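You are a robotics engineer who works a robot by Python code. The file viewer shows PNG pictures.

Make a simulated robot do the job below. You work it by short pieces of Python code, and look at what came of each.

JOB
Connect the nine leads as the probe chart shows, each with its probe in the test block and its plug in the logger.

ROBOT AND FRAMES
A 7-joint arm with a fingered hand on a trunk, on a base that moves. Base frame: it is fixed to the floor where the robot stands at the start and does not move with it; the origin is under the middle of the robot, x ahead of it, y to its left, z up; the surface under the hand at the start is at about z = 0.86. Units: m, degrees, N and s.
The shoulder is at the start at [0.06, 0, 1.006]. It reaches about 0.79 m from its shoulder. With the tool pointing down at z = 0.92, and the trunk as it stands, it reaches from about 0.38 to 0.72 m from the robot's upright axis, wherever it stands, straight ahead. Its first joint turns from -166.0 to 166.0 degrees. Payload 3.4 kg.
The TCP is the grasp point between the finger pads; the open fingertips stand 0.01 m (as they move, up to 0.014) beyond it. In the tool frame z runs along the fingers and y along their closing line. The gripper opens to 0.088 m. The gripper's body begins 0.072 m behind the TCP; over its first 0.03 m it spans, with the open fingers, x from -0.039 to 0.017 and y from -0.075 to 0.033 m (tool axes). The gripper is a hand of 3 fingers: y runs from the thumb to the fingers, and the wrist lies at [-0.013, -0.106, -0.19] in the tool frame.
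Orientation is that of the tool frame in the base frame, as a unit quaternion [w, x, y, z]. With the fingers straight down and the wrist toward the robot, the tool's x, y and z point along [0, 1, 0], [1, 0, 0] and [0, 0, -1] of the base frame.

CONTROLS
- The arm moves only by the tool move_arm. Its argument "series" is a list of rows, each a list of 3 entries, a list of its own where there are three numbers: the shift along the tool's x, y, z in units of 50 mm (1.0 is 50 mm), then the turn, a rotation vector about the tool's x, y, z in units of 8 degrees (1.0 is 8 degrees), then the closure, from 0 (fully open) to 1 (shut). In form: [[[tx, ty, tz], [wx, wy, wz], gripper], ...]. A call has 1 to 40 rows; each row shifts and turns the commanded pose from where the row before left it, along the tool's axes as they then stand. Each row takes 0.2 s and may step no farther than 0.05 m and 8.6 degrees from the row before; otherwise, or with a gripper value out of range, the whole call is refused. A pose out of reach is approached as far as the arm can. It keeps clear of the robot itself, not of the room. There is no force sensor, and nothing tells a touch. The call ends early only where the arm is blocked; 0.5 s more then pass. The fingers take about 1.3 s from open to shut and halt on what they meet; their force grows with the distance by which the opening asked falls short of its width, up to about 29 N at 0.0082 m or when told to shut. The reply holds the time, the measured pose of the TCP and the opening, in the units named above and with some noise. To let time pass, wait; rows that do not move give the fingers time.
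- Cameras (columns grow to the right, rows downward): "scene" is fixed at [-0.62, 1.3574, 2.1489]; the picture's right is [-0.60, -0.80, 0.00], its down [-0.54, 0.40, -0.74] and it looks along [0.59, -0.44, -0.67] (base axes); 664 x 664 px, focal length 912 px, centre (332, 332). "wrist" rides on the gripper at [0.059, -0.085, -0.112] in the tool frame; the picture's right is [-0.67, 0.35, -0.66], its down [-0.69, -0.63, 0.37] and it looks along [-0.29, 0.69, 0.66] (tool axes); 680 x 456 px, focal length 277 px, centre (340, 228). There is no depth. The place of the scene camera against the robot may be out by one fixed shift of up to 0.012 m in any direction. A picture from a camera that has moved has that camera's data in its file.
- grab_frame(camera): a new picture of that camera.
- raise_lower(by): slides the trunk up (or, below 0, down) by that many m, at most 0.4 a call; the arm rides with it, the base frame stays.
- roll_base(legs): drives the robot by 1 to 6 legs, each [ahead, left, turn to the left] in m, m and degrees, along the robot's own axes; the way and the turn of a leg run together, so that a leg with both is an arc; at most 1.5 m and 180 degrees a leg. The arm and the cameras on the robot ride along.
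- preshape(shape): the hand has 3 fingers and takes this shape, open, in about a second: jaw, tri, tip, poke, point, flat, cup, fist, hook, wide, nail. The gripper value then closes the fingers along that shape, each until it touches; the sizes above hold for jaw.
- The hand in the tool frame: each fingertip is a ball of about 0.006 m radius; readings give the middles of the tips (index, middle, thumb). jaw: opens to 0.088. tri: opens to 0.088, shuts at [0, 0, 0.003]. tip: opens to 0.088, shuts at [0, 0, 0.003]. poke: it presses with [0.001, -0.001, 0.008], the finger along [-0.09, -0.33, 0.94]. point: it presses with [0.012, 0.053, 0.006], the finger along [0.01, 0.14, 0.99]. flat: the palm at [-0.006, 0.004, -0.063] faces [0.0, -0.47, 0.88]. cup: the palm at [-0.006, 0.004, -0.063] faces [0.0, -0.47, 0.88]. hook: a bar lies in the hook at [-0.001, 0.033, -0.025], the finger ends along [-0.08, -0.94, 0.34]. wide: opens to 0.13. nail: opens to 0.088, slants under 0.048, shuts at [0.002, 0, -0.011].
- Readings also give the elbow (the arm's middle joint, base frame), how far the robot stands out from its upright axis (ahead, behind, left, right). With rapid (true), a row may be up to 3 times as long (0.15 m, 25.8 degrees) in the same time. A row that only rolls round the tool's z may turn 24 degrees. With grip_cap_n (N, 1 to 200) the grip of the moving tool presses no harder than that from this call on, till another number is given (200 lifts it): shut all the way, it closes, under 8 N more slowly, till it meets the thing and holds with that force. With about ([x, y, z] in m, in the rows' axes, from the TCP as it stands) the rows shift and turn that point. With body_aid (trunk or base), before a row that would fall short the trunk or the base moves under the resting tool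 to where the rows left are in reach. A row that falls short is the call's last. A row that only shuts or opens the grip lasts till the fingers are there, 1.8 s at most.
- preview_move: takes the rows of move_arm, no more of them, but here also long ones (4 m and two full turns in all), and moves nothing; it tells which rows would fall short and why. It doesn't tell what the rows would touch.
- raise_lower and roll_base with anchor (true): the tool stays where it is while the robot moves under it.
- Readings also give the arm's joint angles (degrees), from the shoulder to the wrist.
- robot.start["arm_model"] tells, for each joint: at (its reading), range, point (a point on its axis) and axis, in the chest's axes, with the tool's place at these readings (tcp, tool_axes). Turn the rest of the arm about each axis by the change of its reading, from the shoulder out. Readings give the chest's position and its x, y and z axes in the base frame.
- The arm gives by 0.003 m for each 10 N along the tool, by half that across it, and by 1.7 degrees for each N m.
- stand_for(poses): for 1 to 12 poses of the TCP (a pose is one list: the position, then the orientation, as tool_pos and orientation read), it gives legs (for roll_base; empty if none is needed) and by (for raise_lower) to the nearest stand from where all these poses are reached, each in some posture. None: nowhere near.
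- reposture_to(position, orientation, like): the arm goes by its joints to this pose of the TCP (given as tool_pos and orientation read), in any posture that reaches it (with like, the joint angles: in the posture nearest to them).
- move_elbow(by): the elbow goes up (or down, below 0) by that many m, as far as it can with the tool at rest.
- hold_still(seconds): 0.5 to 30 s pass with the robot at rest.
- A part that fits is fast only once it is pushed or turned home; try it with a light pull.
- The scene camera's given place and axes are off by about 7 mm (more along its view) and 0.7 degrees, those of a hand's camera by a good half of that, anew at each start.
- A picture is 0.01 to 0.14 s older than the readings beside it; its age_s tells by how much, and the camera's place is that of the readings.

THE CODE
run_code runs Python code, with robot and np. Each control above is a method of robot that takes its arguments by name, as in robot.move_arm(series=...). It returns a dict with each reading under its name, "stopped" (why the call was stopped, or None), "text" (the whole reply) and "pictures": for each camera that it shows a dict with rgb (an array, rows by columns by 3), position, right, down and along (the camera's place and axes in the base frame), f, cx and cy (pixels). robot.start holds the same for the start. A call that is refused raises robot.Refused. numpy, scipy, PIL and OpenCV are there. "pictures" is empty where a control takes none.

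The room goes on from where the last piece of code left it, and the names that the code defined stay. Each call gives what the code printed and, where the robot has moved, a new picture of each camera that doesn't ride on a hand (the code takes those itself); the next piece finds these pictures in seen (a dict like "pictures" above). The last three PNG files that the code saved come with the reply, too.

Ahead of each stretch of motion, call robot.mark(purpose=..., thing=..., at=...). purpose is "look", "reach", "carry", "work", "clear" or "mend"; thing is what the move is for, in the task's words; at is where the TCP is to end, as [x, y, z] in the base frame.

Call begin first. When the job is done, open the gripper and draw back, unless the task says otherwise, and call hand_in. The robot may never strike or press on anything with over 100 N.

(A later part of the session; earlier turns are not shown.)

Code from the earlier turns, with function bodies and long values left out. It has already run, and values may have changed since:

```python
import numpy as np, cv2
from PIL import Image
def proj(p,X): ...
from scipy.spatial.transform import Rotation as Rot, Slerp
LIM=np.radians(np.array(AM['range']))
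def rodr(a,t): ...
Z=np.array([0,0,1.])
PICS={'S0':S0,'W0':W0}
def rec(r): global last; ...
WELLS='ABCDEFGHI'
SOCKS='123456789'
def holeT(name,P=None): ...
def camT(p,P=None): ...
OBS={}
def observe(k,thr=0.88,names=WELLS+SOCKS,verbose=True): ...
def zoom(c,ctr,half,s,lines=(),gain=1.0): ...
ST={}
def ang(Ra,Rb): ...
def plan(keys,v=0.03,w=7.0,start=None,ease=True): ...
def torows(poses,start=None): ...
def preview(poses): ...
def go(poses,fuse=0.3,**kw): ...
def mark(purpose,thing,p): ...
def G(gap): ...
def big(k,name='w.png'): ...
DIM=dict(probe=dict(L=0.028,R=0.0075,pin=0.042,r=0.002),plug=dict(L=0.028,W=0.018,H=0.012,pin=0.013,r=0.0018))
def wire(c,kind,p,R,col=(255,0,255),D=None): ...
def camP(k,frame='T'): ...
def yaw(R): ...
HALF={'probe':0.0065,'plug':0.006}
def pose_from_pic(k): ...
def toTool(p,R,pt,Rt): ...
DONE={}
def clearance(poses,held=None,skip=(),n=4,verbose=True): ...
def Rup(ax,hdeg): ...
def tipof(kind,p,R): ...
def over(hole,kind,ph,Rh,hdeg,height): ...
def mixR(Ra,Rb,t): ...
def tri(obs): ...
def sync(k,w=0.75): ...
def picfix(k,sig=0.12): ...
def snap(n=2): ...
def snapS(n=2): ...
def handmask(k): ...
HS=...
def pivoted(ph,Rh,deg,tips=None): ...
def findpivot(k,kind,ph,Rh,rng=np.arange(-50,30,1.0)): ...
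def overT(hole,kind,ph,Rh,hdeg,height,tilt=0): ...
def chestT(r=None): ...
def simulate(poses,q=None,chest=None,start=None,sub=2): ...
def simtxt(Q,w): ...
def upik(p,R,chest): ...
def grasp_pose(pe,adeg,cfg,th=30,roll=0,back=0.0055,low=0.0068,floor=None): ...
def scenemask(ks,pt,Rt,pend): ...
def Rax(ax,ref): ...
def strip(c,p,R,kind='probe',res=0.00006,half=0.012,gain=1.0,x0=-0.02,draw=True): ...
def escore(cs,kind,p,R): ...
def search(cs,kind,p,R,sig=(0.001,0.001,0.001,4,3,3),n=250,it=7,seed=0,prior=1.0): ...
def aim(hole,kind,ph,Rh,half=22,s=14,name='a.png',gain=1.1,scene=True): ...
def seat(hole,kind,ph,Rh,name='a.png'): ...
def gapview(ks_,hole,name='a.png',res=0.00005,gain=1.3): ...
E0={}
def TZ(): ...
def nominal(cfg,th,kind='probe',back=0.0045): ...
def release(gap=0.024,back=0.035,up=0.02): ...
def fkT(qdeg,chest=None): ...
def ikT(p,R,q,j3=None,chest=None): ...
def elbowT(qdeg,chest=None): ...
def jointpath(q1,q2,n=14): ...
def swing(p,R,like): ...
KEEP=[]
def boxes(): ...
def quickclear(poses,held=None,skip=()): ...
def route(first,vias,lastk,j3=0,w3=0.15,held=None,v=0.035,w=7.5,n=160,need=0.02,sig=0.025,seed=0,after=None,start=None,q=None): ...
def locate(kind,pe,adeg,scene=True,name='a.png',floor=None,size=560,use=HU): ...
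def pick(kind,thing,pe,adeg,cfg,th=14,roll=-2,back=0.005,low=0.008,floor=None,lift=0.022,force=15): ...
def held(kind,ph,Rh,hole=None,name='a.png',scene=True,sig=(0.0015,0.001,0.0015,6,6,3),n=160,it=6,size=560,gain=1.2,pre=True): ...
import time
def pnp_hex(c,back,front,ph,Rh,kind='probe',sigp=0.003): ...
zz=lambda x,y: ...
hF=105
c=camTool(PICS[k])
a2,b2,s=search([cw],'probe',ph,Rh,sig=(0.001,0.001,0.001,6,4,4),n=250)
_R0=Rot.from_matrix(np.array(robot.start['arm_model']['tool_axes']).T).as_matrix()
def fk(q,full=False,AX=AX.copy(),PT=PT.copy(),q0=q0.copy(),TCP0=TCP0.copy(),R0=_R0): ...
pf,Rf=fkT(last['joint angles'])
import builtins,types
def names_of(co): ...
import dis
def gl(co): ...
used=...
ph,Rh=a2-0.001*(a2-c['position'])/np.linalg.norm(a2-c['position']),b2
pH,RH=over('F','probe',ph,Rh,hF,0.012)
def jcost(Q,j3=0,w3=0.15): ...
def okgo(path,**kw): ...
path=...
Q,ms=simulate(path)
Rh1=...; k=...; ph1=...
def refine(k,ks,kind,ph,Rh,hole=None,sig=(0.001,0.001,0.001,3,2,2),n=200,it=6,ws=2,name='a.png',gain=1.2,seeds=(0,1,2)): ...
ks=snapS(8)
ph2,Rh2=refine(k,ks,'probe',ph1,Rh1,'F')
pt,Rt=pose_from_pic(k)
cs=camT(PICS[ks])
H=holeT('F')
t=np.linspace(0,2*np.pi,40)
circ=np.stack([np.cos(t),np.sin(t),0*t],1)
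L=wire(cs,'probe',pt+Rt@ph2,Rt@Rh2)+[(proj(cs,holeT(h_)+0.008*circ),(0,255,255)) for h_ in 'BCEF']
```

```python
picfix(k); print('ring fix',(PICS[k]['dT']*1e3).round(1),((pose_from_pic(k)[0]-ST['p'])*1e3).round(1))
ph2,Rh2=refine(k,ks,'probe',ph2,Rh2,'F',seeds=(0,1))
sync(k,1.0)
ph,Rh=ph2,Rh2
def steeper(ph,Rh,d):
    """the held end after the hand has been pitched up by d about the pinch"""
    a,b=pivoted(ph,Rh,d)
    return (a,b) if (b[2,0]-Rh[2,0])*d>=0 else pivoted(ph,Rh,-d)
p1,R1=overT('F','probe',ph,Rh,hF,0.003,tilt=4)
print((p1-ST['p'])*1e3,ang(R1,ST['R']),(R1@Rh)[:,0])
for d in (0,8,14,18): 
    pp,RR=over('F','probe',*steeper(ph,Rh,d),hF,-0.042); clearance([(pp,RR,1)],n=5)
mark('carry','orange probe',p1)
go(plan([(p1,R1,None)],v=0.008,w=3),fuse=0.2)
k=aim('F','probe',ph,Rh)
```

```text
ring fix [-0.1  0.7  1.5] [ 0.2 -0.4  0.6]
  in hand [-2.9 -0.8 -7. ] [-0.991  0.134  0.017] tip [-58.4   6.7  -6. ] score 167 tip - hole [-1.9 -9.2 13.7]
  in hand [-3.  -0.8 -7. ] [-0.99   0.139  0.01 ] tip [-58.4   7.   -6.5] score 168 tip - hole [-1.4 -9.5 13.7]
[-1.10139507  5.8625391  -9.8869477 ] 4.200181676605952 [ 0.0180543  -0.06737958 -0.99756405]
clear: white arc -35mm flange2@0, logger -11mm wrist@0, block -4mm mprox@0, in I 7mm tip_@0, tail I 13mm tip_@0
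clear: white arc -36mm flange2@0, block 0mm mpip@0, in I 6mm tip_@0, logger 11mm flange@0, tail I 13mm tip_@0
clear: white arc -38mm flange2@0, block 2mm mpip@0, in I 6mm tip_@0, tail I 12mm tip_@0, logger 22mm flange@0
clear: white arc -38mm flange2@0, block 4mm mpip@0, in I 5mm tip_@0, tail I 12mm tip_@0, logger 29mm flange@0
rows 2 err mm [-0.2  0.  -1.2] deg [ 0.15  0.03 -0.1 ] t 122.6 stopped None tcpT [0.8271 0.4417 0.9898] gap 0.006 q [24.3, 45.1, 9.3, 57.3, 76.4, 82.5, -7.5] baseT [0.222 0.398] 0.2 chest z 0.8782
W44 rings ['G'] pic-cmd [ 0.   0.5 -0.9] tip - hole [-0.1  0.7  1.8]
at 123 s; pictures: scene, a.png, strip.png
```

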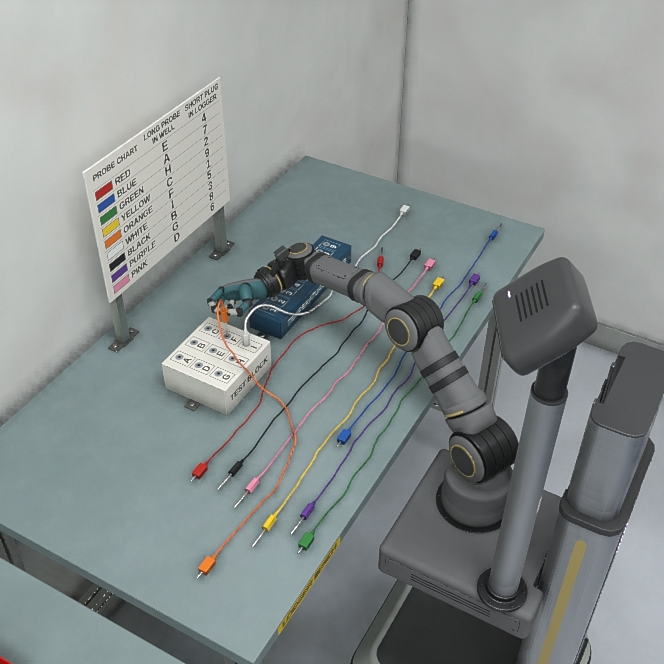

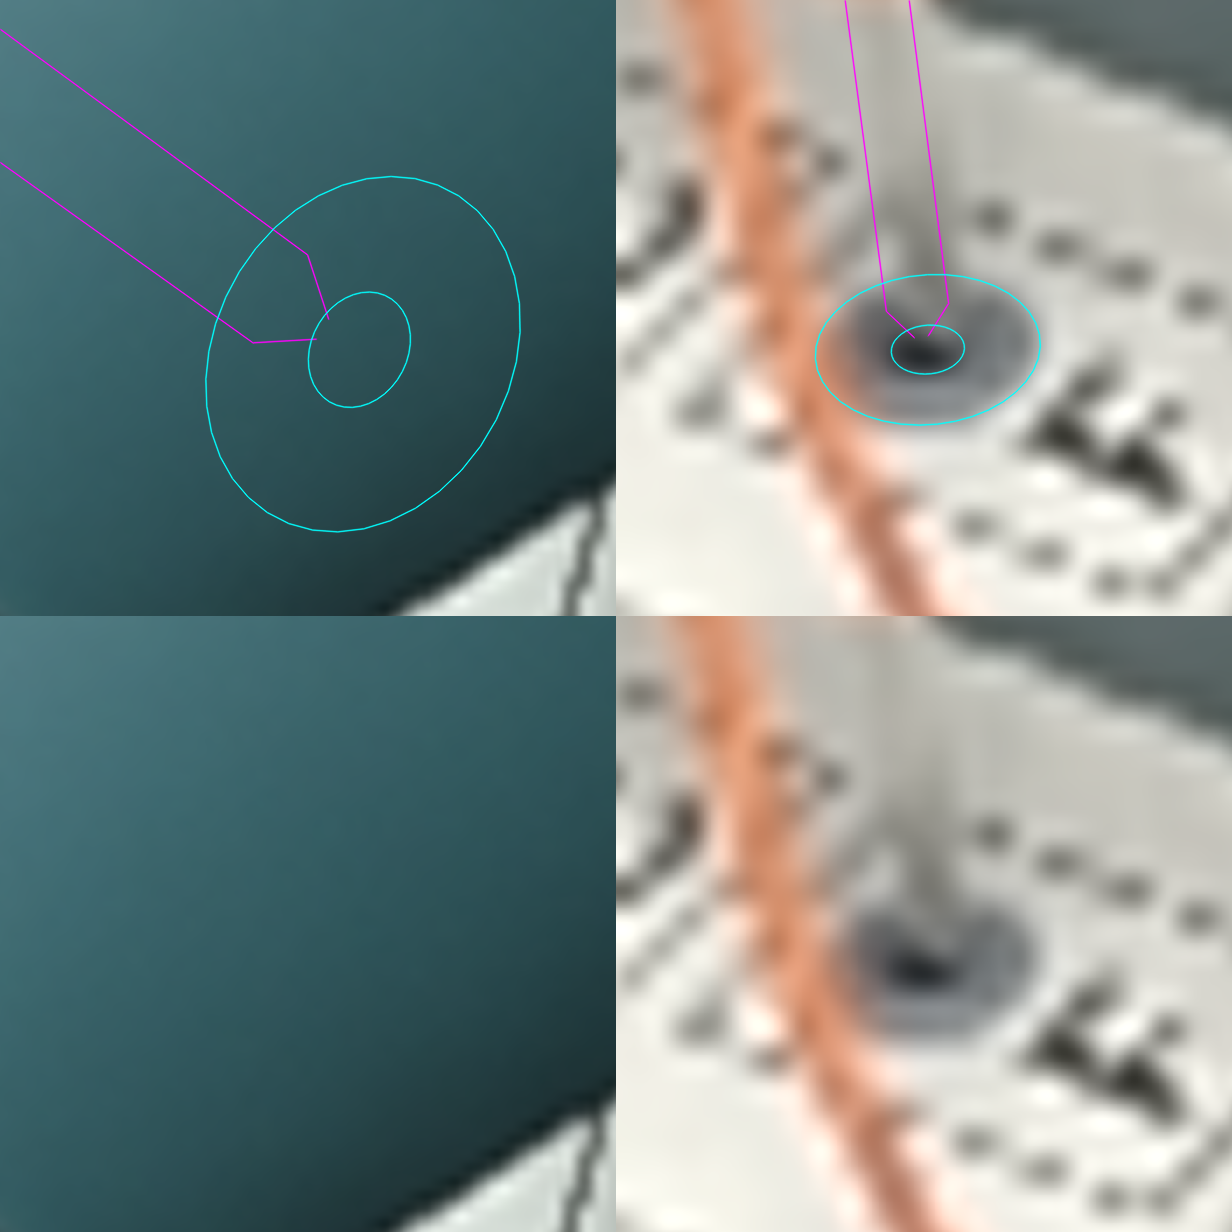

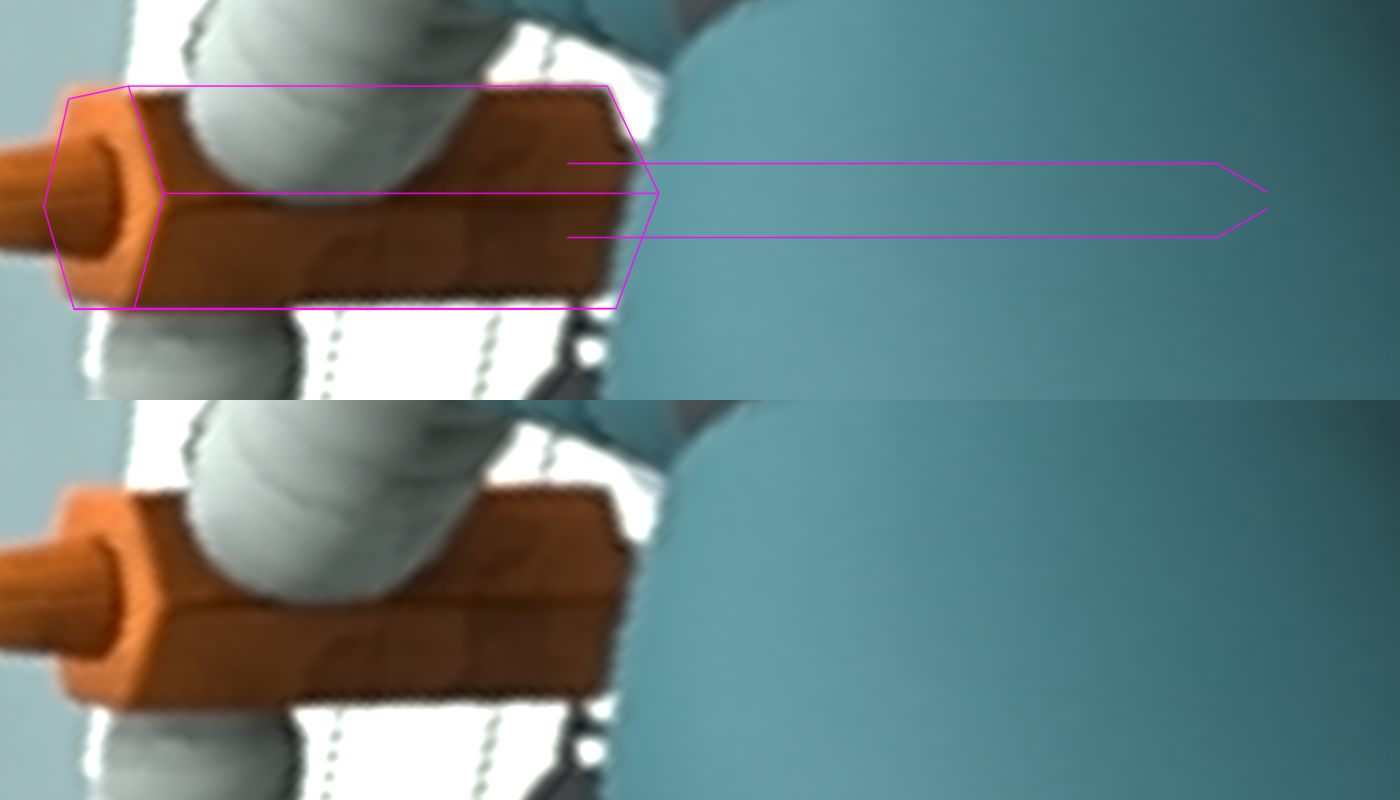

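```python
sync(k,0.8)
corr=np.array([0.0009,0.0,0])
pa,Ra=overT('F','probe',ph,Rh,hF,0.001,tilt=4); pb,Rb=overT('F','probe',ph,Rh,hF,-0.003,tilt=4); pc,Rc=over('F','probe',*steeper(ph,Rh,3),hF,-0.009)
mark('work','orange probe into well F',pc)
go([(pa+corr,Ra,1.0),(pb+corr,Rb,1.0),(0.5*(pb+pc)+corr,mixR(Rb,Rc,0.5),1.0),(pc+corr,Rc,1.0)],fuse=0)
print(last['fingertips'])
ph3,Rh3=steeper(ph,Rh,3)
k=aim('F','probe',ph3,Rh3,half=40,s=8)
```

```text
rows 4 err mm [-0.7  0.1 -0.3] deg [ 0.11 -0.09 -0.08] t 123.8 stopped None tcpT [0.8284 0.4371 0.9787] gap 0.0059 q [24.9, 46.6, 9.7, 57.6, 76.9, 82.8, -8.9] baseT [0.222 0.398] 0.2 chest z 0.8782
[[0.0045, 0.0069, -0.0101], [-0.0069, -0.0025, -0.0487], [0.0025, -0.0116, -0.0116]]
W45 rings ['G'] pic-cmd [-0.8  0.9 -0.4] tip - hole [ 0.2  1.  -9.4]
at 124 s; pictures: scene, a.png, strip.png
```

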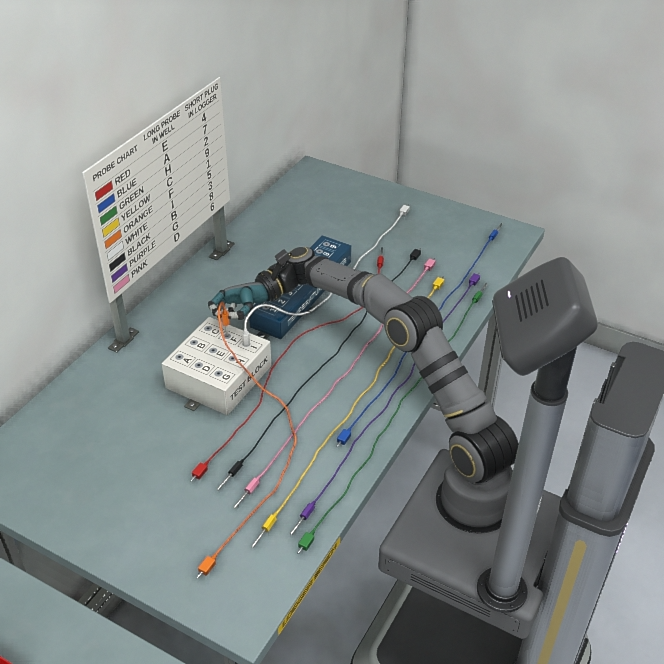

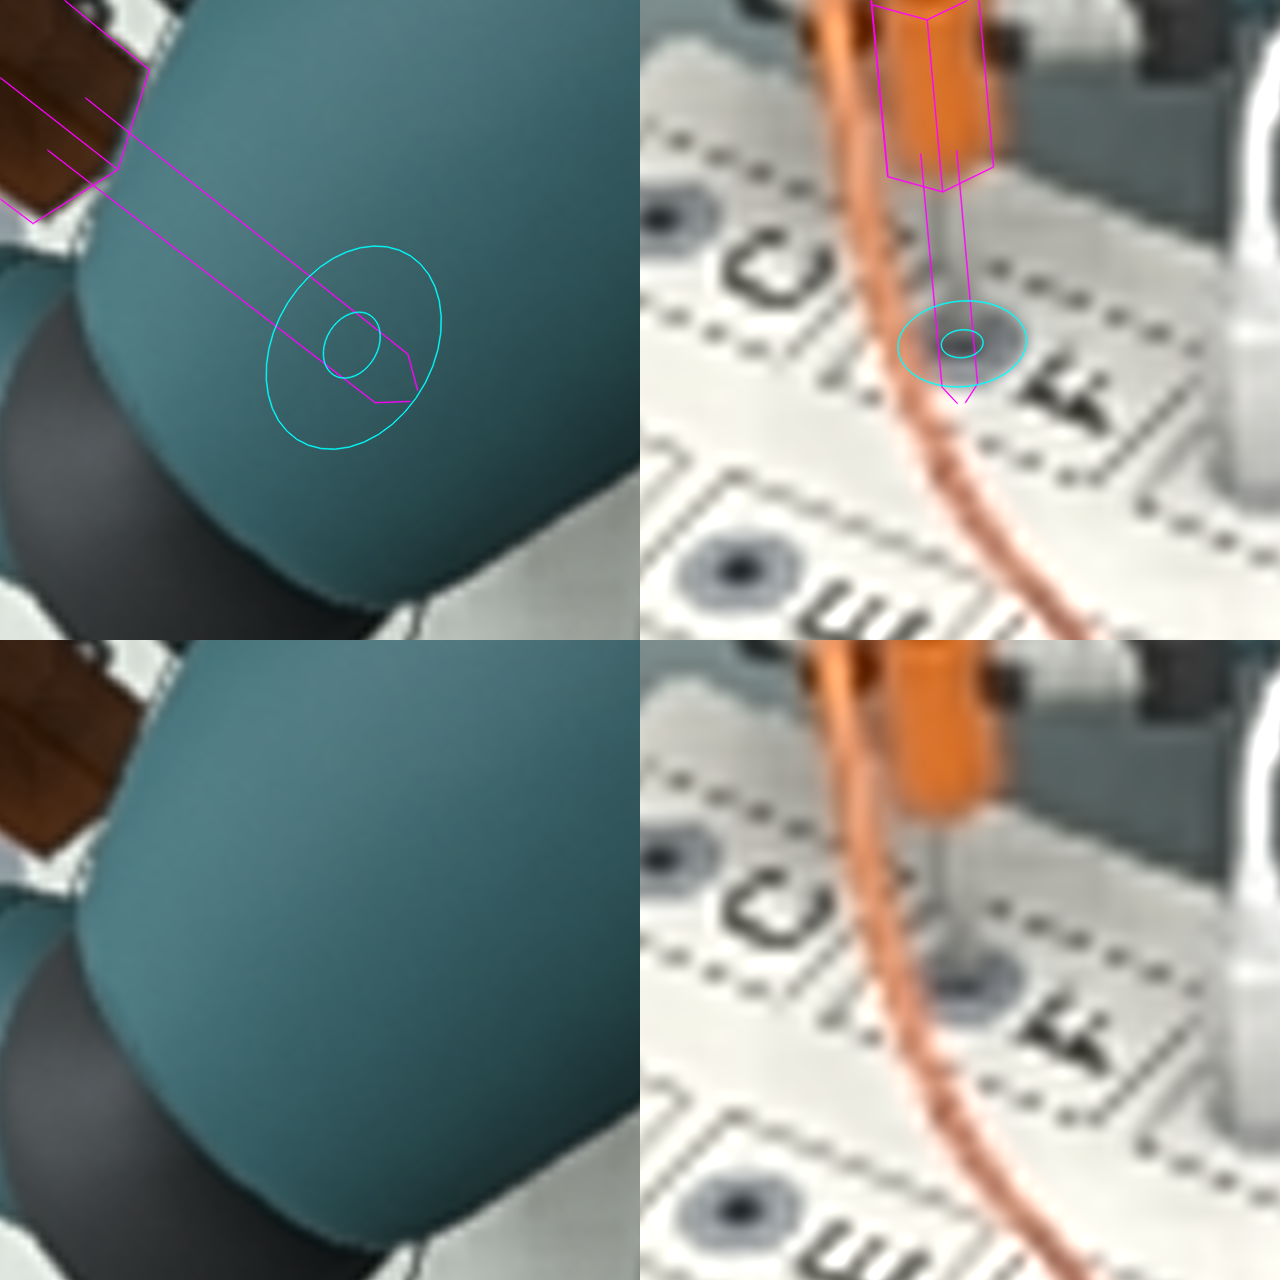

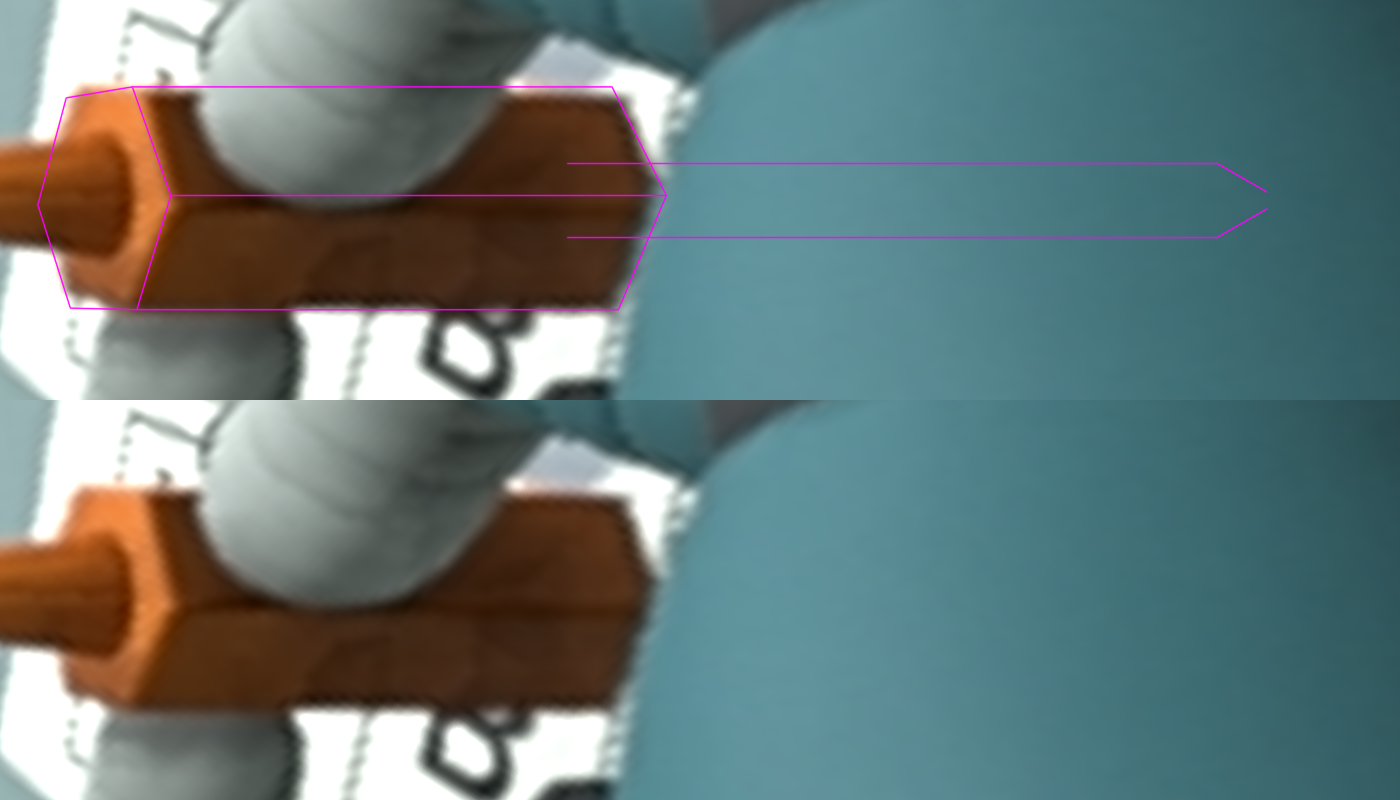

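```python
def descent(hole,kind,ph,Rh,h,d0,d1,piv0,piv1,corr=np.zeros(3),step=0.006,over_=0.006,w=4.0,h1=None):
    n=int(np.ceil(max((d1-d0)/step,abs(piv1-piv0)/w))); P=[]
    for i in range(1,n+1):
        t=i/n; p,R=over(hole,kind,*steeper(ph,Rh,piv0+(piv1-piv0)*t),h,-(d0+(d1-d0)*t)); P.append((p+corr,R,1.0))
    p,R,_=P[-1]
    return P+[(p-Z*over_*0.55,R,1.0),(p-Z*over_,R,1.0)]
P=descent('F','probe',ph,Rh,hF,0.009,0.042,3,16,corr=corr*0.8,over_=0.0055)
pS,RS=P[-3][:2]
clearance(P[:-2],n=5); print(simtxt(*simulate(P)))
mark('work','orange probe into well F',pS)
okgo(P,fuse=0); print(last['fingertips'])
ph4,Rh4=steeper(ph,Rh,16)
kA=seat('F','probe',ph4,Rh4); ksA='S%d'%max(int(a[1:]) for a in PICS if a[0]=='S')
```

```text
clear: white arc -38mm flange2@4, block 3mm mpip@5, in I 6mm tip_@5, tail I 12mm tip_@5, logger 25mm flange@5
end [ 22.  46.   6.  59.  70.  79. -17.] j1 22..24 j4 57..59 j5 70..76 j6 79..82 j7 -17..-10 step 1 miss 0
rows 8 err mm [-1.2  0.2  3. ] deg [ 0.02 -0.29  0.44] t 125.6 stopped None tcpT [0.8275 0.437  0.9412] gap 0.0061 q [22.7, 45.8, 6.5, 58.2, 70.0, 79.9, -16.4] baseT [0.222 0.398] 0.2 chest z 0.8782
[[0.0065, 0.0075, -0.0098], [-0.0069, -0.0025, -0.0487], [0.0031, -0.0134, -0.012]]
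W46 pic-cmd [-0.5  0.   3.1]
at 126 s; pictures: scene, a.png, strip.png
```

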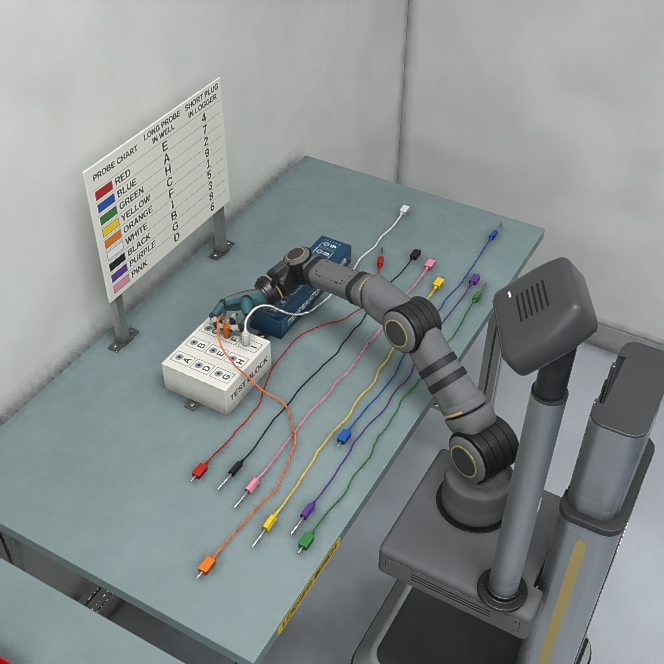

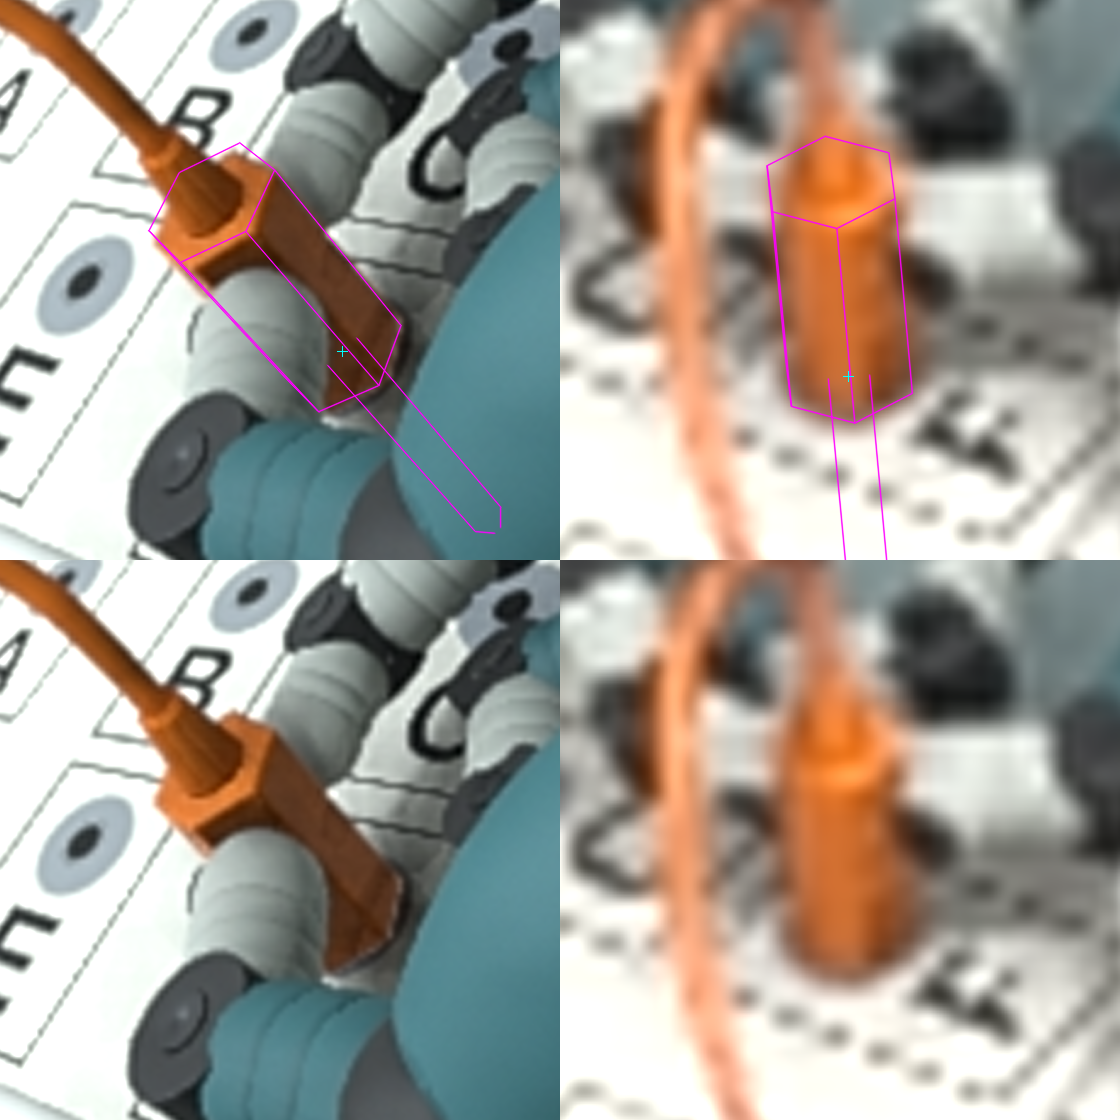

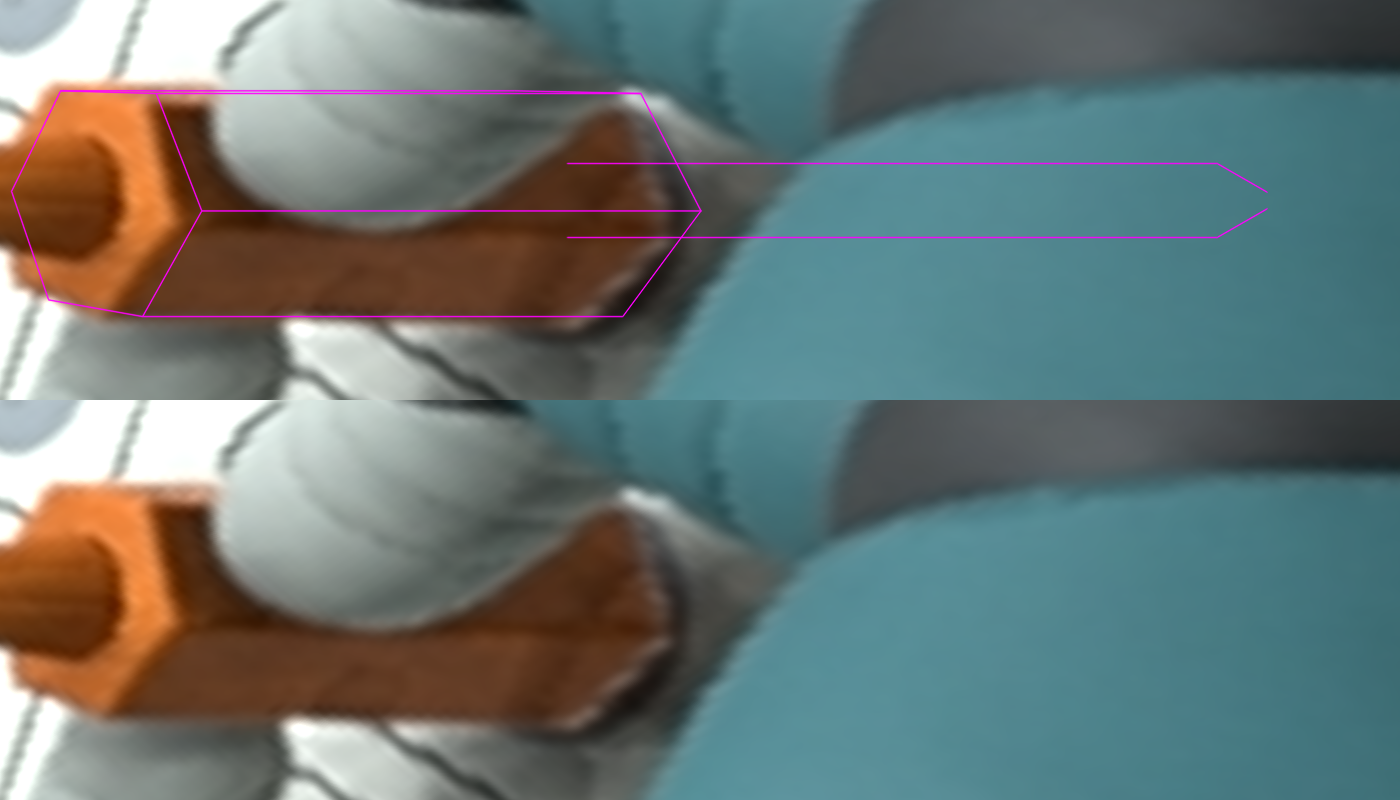

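```python
def lastS(): return 'S%d'%max(int(a[1:]) for a in PICS if a[0]=='S')
def fixk(k,hole=None):
    observe(k,verbose=False,thr=0.9,names=[h for h in WELLS+SOCKS if h!=hole and h not in DONE])
    r=[b for a,b in OBS if a==k]
    if r: picfix(k)
    return r
mark('work','light pull on orange probe',pS+[0,0,0.002])
go([(pS-Z*0.001,RS,1.0),(pS+Z*0.002,RS,1.0)],fuse=0); print(last['fingertips'])
kB=snap(3); ksB=snapS(6)
print(fixk(kA,'F'),fixk(kB,'F'),((pose_from_pic(kB)[0]-pose_from_pic(kA)[0])*1e3).round(1),((pose_from_pic(kB)[0]-ST['p'])*1e3).round(1))
gapview([kA,kB,ksA,ksB],'F',res=0.00007)
```

```text
rows 2 err mm [-0.9 -0.3 -0.6] deg [0.04 0.16 0.3 ] t 126.4 stopped None tcpT [0.8282 0.4357 0.9463] gap 0.0042 q [22.7, 45.5, 6.5, 57.9, 69.8, 80.1, -15.5] baseT [0.222 0.398] 0.2 chest z 0.878
[[0.0081, 0.0077, -0.0097], [-0.0069, -0.0025, -0.0487], [0.0017, -0.0121, -0.0107]]
['B', 'D', 'E'] ['D', 'E'] [ 0.3 -0.1  2.7] [-0.4  0.2 -1.1]
at 126 s; pictures: scene, a.png
```

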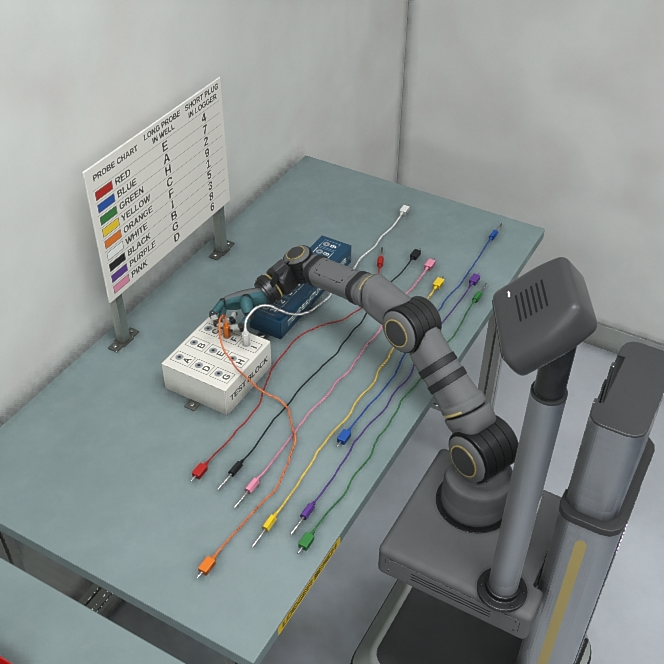

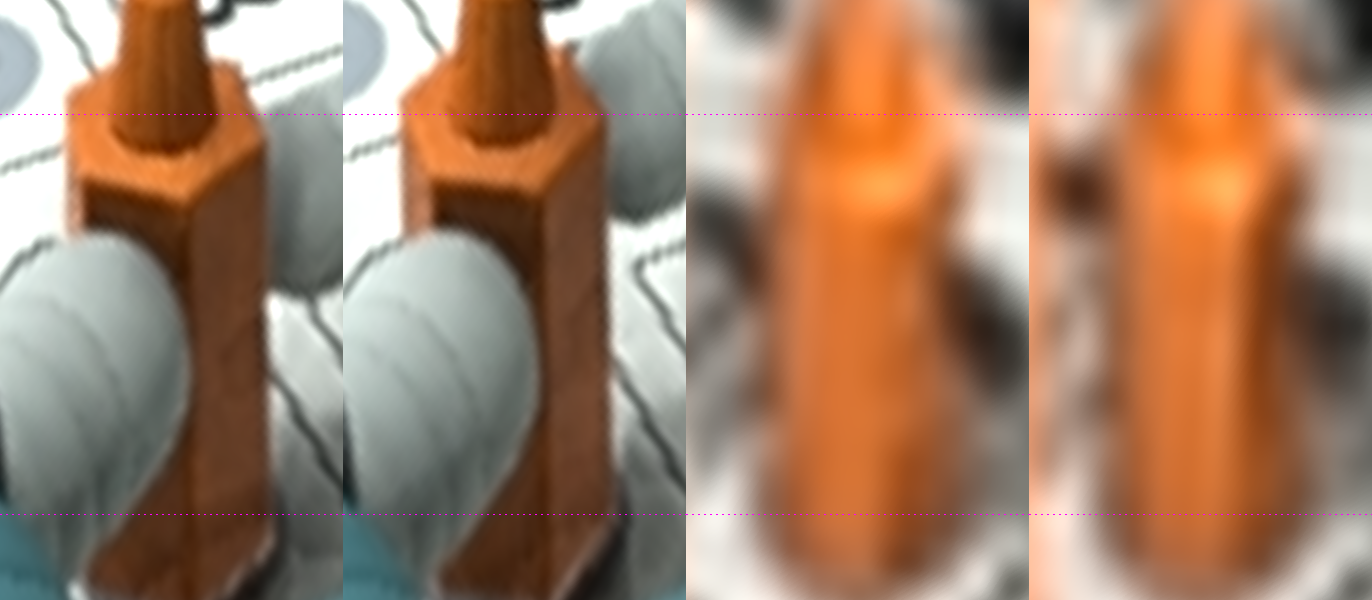

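```python
DONE['F']='orange'
t0=time.time(); 
for i in range(200): fk(np.zeros(7),True)
print('fk ms',(time.time()-t0)*5)
import shutil; print(shutil.which('gcc'),shutil.which('cc'))
try:
    import numba; print('numba')
except Exception as e: print(e)
cp,cR=chestT(); print(cp,cR.round(3))
def chestAt(u,z,n=0.222): return np.array([n+cp[0]-0.222,u,z]),np.eye(3)
def allik(p,R,chest,j3s=(-40,-20,0,20,40)):
    """both wrist branches at a few elbow swivels"""
    out=[]; q,e=upik(p,R,chest)
    if e>0.002: return out
    for j3 in j3s:
        qq=q.copy()
        for t in np.linspace(0,1,4)[1:]: qq,e=ikT(p,R,qq,j3=j3*t,chest=chest)
        if e<0.002:
            qq=(qq+180)%360-180; out.append(qq)
    return out
for nm,cfg,th in [('green plug','U',25),('red plug','U',25),('blue plug','U',25),('orange plug','D',25),('black plug','D',25)]:
    key=[kk for kk in E0 if nm in str(kk) or kk==tuple(nm.split())]; 
    pe,Re=E0[key[0]]; pg,Rg=grasp_pose(pe,yaw(Re),cfg,th=th,roll=-2,back=0.004,low=0.007)
    for u in (0.15,0.4,0.58):
        for z in (0.88,1.05):
            q,e=upik(pg,Rg,chestAt(u,z))
            if e<0.002: print(nm,cfg,u,z,q.round(0))
print(list(E0.keys()))
```

```text
fk ms 0.4078209400177002
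None None
No module named 'numba'
[0.22263804 0.40210231 0.878     ] [[ 1.    -0.002  0.   ]
 [ 0.002  1.     0.   ]
 [-0.    -0.     1.   ]]
green plug U 0.4 0.88 [ -44.   14.    0.   99.   39.   85. -158.]
green plug U 0.4 1.05 [ -44.   32.    0.  107.   44.   65. -177.]
green plug U 0.58 0.88 [ -18.   -6.    0.  122.   28.   96. -179.]
green plug U 0.58 1.05 [-18.  18.   0. 131.  31.  66. 164.]
red plug U 0.58 0.88 [ -7.  51.   0.  42.  25. 122. 179.]
red plug U 0.58 1.05 [ -7.  60.   0.  57.  21. 100. 169.]
blue plug U 0.15 0.88 [ -40.   25.    0.   83.   38.   91. -158.]
blue plug U 0.15 1.05 [ -40.   41.    0.   92.   40.   72. -174.]
blue plug U 0.4 0.88 [ -6.   3.   0. 112.  22. 101. 171.]
blue plug U 0.4 1.05 [ -6.  25.   0. 120.  22.  73. 160.]
blue plug U 0.58 0.88 [ 22.   9.   0. 105.   3. 108. 145.]
blue plug U 0.58 1.05 [ 22.  29.   0. 114.   3.  80. 143.]
orange plug D 0.4 0.88 [-60.  18.   0.  96. -34.  33.  90.]
orange plug D 0.4 1.05 [-60.  36.   0. 103. -84.  18. 144.]
orange plug D 0.58 0.88 [-41. -12.   0. 130. -15.  21.  58.]
orange plug D 0.58 1.05 [ -41.   16.    0.  139. -162.   17. -152.]
black plug D 0.15 0.88 [ 16.  34.   0.  72. -31. 103. 171.]
black plug D 0.15 1.05 [  16.   49.    0.   80.  -31.   83. -177.]
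['black probe', 'pink probe', 'yellow probe', 'purple probe', 'red plug', 'orange plug', 'blue plug', 'green plug', 'red probe', 'orange probe', 'blue probe', 'green probe', 'white plug', 'black plug', 'pink plug', 'yellow plug', 'purple plug']
at 126 s; pictures: none, as the robot has not moved
```

```python
KEEP[:]=[('white arc',np.array([0.745,0.30,0]),np.array([0.795,0.425,1.01])),('orange arc',np.array([0.68,0.44,0]),np.array([0.84,0.50,1.035]))]
pe,Re=E0['red plug']; ade=yaw(Re); print(pe,ade,HALF)
pg,Rg=grasp_pose(pe,ade,'D',th=28,roll=-2,back=0.004,low=0.0075)
print(pg,upik(pg,Rg,chestT())[0].round(0)); clearance([(pg,Rg,1)],n=4)
op,bk=release(0.024,0.035,0.03)
pre=pg+[0,0,0.028]
s0=(ST['p'],ST['R'],G(0.024))
path,Q=route([bk],[(np.array([0.76,0.37,1.07]),0.2),(np.array([0.64,0.53,1.06]),0.65)],[(pre+[-0.01,-0.015,0.04],Rg,None),(pre,Rg,G(0.027))],v=0.04,w=7.5,n=220,need=0.025,start=s0,after=[(pg,Rg,0)])
clearance(path,n=8)
for (p,R,g),q in zip(path,Q): print(p.round(3),q.round(0))
```

```text
[0.70952297 0.69972346 0.86588489] 95.26363016577864 {'probe': 0.0065, 'plug': 0.006}
[0.70964092 0.70001676 0.85685952] [-29.  13.   0. 103.  16.  22.  21.]
clear: table 0mm itip@0, orange arc 57mm wrist@0, block 73mm flange@0, white arc 156mm wrist@0
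route 14 rows cost 27.3 vias [[0.827, 0.452, 1.03, 0.225], [0.783, 0.57, 1.051, 0.295]]
end [-21.  13.   9. 103.  11.  22.  25.] j1 -22..24 j4 40..103 j5 10..69 j6 22..86 j7 -13..27 step 13 miss 0 elbow [0.37 0.44 1.12]
clear: white arc -25mm flange@0, orange arc -6mm itip@3, in F -2mm ttip@0, tail F 4mm ttip@0, block 8mm mpip@0, in I 11mm tip_@0, tail I 17mm tip_@0, table 28mm itip@13
[0.833 0.422 0.954] [ 23.  48.   6.  53.  69.  82. -13.]
[0.838 0.405 0.984] [24. 52.  5. 40. 68. 86. -6.]
[0.834 0.425 1.012] [22. 44.  5. 45. 67. 82. -9.]
[0.826 0.456 1.032] [ 18.  36.   4.  53.  65.  77. -11.]
[0.815 0.493 1.042] [14. 30.  4. 59. 62. 72. -9.]
[0.801 0.529 1.048] [ 9. 25.  3. 63. 58. 69. -4.]
[0.786 0.565 1.051] [ 4. 21.  3. 66. 53. 66.  1.]
[0.766 0.597 1.044] [-1. 16.  3. 71. 47. 62.  5.]
[0.744 0.622 1.023] [-7. 11.  4. 79. 39. 55.  8.]
[0.725 0.643 0.996] [-12.   7.   5.  87.  29.  48.  12.]
[0.709 0.663 0.966] [-17.   5.   6.  93.  20.  41.  19.]
[0.7   0.681 0.933] [-20.   5.   8.  98.  12.  35.  25.]
[0.705 0.696 0.897] [-22.   9.   8. 100.  10.  29.  27.]
[0.71  0.7   0.885] [-22.  11.   8. 100.  10.  27.  27.]
at 126 s; pictures: none, as the robot has not moved
```

```python
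def boxclear(poses,held=None,skip=()):
    S=HS
    if held is not None:
        kind,ph,Rh=held; D=DIM[kind]; S=np.vstack([S]+[np.r_[ph+Rh[:,0]*d,r] for d,r in [(0,0.009),(0.014+D['pin']/2,0.002),(0.012+D['pin'],0.002)]])
    B=[b for b in boxes() if b[0] not in skip]; lo=np.array([b[1] for b in B]); hi=np.array([b[2] for b in B])
    C=np.array([p+S[:,:3]@R.T for p,R,g in poses])[:,:,None,:]
    return (np.linalg.norm(np.maximum(np.maximum(lo-C,C-hi),0),axis=3)-S[None,:,3,None]).min(1)
def shortfall(P,held,need,skip=()):
    cl=boxclear(P,held,skip); i=np.arange(len(P))[:,None]
    req=np.minimum(need,np.minimum(cl[0]+0.006*i,cl[-1]+0.006*i[::-1])-0.001)
    return np.clip(req-cl,0,None).max(0).sum()
def route(first,vias,lastk,j3=0,w3=0.15,held=None,v=0.035,w=7.5,n=160,need=0.02,sig=0.025,seed=0,after=None,start=None,q=None,chest=None,skip=()):
    """first and lastk are fixed keys; the vias between them (p, share of the turn) are tuned"""
    rs=np.random.RandomState(seed); s0=start or (ST['p'],ST['R'],ST['g']); Ra=first[-1][1] if first else s0[1]; Rb=lastk[0][1]; m=len(vias)
    x0=np.array([np.r_[p,t,0,0,0] for p,t in vias]); sc=np.tile([sig,sig,sig*0.7,0.1,0.1,0.1,0.1],(m,1))
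    def build(x): return plan(first+[(a[:3],Rot.from_rotvec(a[4:]).as_matrix()@mixR(Ra,Rb,float(np.clip(a[3],0,1))),None) for a in x]+lastk,v=v,w=w,start=s0)
    def cost(x):
        P=build(x); Q,miss=simulate(P+(after or []),sub=1,q=q,start=s0,chest=chest)
        pts=np.array([s0[0]]+[a[0] for a in P]); L=np.linalg.norm(np.diff(pts,axis=0),axis=1).sum(); bend=np.linalg.norm(np.diff(pts,2,axis=0),axis=1).sum()
        return 0.5*len(P)+25*L+40*bend+jcost(Q,j3,w3)+1500*shortfall(P,held,need,skip)+max(0,miss-0.002)*500+3*np.abs(x[:,4:]).sum()
    x=x0.copy(); c=cost(x); s=1.0
    for i in range(n):
        y=x+sc*s*rs.randn(m,7)*(rs.rand(m,7)<0.4); cy=cost(y)
        if cy<c: x,c=y,cy; s=min(1.5,s*1.15)
        else: s=max(0.25,s*0.985)
    P=build(x); Q,miss=simulate(P+(after or []),q=q,start=s0,chest=chest); print('route',len(P),'rows cost',round(c,1),'short',round(shortfall(P,held,need,skip)*1e3,1),'vias',x[:,:4].round(3).tolist()); print(simtxt(Q,miss),'elbow',elbowT(Q[-1],chest).round(2)); return P,Q
KEEP[:]=[('white arc',np.array([0.745,0.30,0]),np.array([0.795,0.425,1.01])),('orange arc',np.array([0.70,0.428,0]),np.array([0.835,0.50,1.035]))]
path,Q=route([bk],[(np.array([0.79,0.37,1.06]),0.12),(np.array([0.68,0.50,1.08]),0.6)],[(pre+[-0.01,-0.015,0.04],Rg,None),(pre,Rg,G(0.027))],v=0.04,w=7.5,n=260,need=0.022,start=s0,after=[(pg,Rg,0)])
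clearance(path,n=8)
for (p,R,g),q in zip(path,Q): print(p.round(3),q.round(0))
```

```text
route 15 rows cost 28.2 short 0.0 vias [[0.826, 0.415, 1.052, 0.264], [0.761, 0.529, 1.063, 0.714]]
end [-23.  13.   7. 103.  12.  22.  24.] j1 -24..24 j4 31..103 j5 11..69 j6 22..88 j7 -13..27 step 13 miss 0 elbow [0.36 0.44 1.12]
clear: white arc -25mm flange@0, in F -2mm ttip@0, orange arc 1mm itip@0, tail F 4mm ttip@0, block 8mm mpip@0, in I 11mm tip_@0, tail I 17mm tip_@0, table 28mm itip@14
[0.834 0.422 0.954] [ 23.  48.   6.  52.  69.  82. -13.]
[0.838 0.403 0.984] [24. 52.  5. 39. 68. 87. -5.]
[0.834 0.407 1.023] [23. 50.  4. 32. 66. 88. -1.]
[0.826 0.416 1.053] [21. 46.  2. 31. 63. 87.  1.]
[0.807 0.445 1.058] [16. 35. -1. 44. 57. 84. -1.]
[0.788 0.478 1.061] [10. 27. -3. 52. 50. 81.  1.]
[0.769 0.513 1.063] [ 3. 21. -4. 57. 44. 77.  4.]
[0.752 0.548 1.06 ] [-3. 15. -3. 64. 38. 72.  7.]
[0.737 0.581 1.045] [-8. 10. -2. 73. 32. 64. 10.]
[0.724 0.609 1.022] [-13.   6.   0.  81.  26.  56.  13.]
[0.713 0.636 0.995] [-17.   4.   2.  88.  21.  49.  16.]
[0.704 0.659 0.965] [-20.   4.   4.  94.  16.  41.  21.]
[0.7   0.681 0.932] [-22.   5.   5.  98.  12.  35.  25.]
[0.706 0.696 0.897] [-24.   9.   6. 100.  11.  29.  27.]
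[0.71  0.7   0.885] [-24.  11.   6. 100.  11.  27.  26.]
at 126 s; pictures: none, as the robot has not moved
```

```python
mark('clear','orange probe',bk[0])
if go(op+path[:2],fuse=0) :
    pass
mark('reach','red plug',pre)
okgo(path[2:])
k,pe1,ad1=locate('plug',pe,ade)
big(k)
```

```text
rows 3 err mm [-2.6 -0.6 -0.5] deg [ 0.16  0.19 -0.02] t 128.5 stopped None tcpT [0.8349 0.4023 0.9843] gap 0.0244 q [24.4, 52.0, 5.7, 39.5, 68.3, 86.6, -5.3] baseT [0.222 0.398] 0.2 chest z 0.8782
rows 13 err mm [-0.9  1.1 -1.2] deg [-0.11 -0.06  0.3 ] t 131.8 stopped None tcpT [0.7088 0.7006 0.8845] gap 0.0259 q [-21.6, 11.1, 8.3, 99.7, 10.5, 26.7, 26.1] baseT [0.222 0.398] 0.2 chest z 0.8779
W48 rings 1 pic-cmd [-0.6  1.2 -1.7] end [0.7085 0.6995 0.8656] 90.1 moved [-1.  -0.2] -5.2 score 78
at 132 s; pictures: scene, a.png, w.png
```

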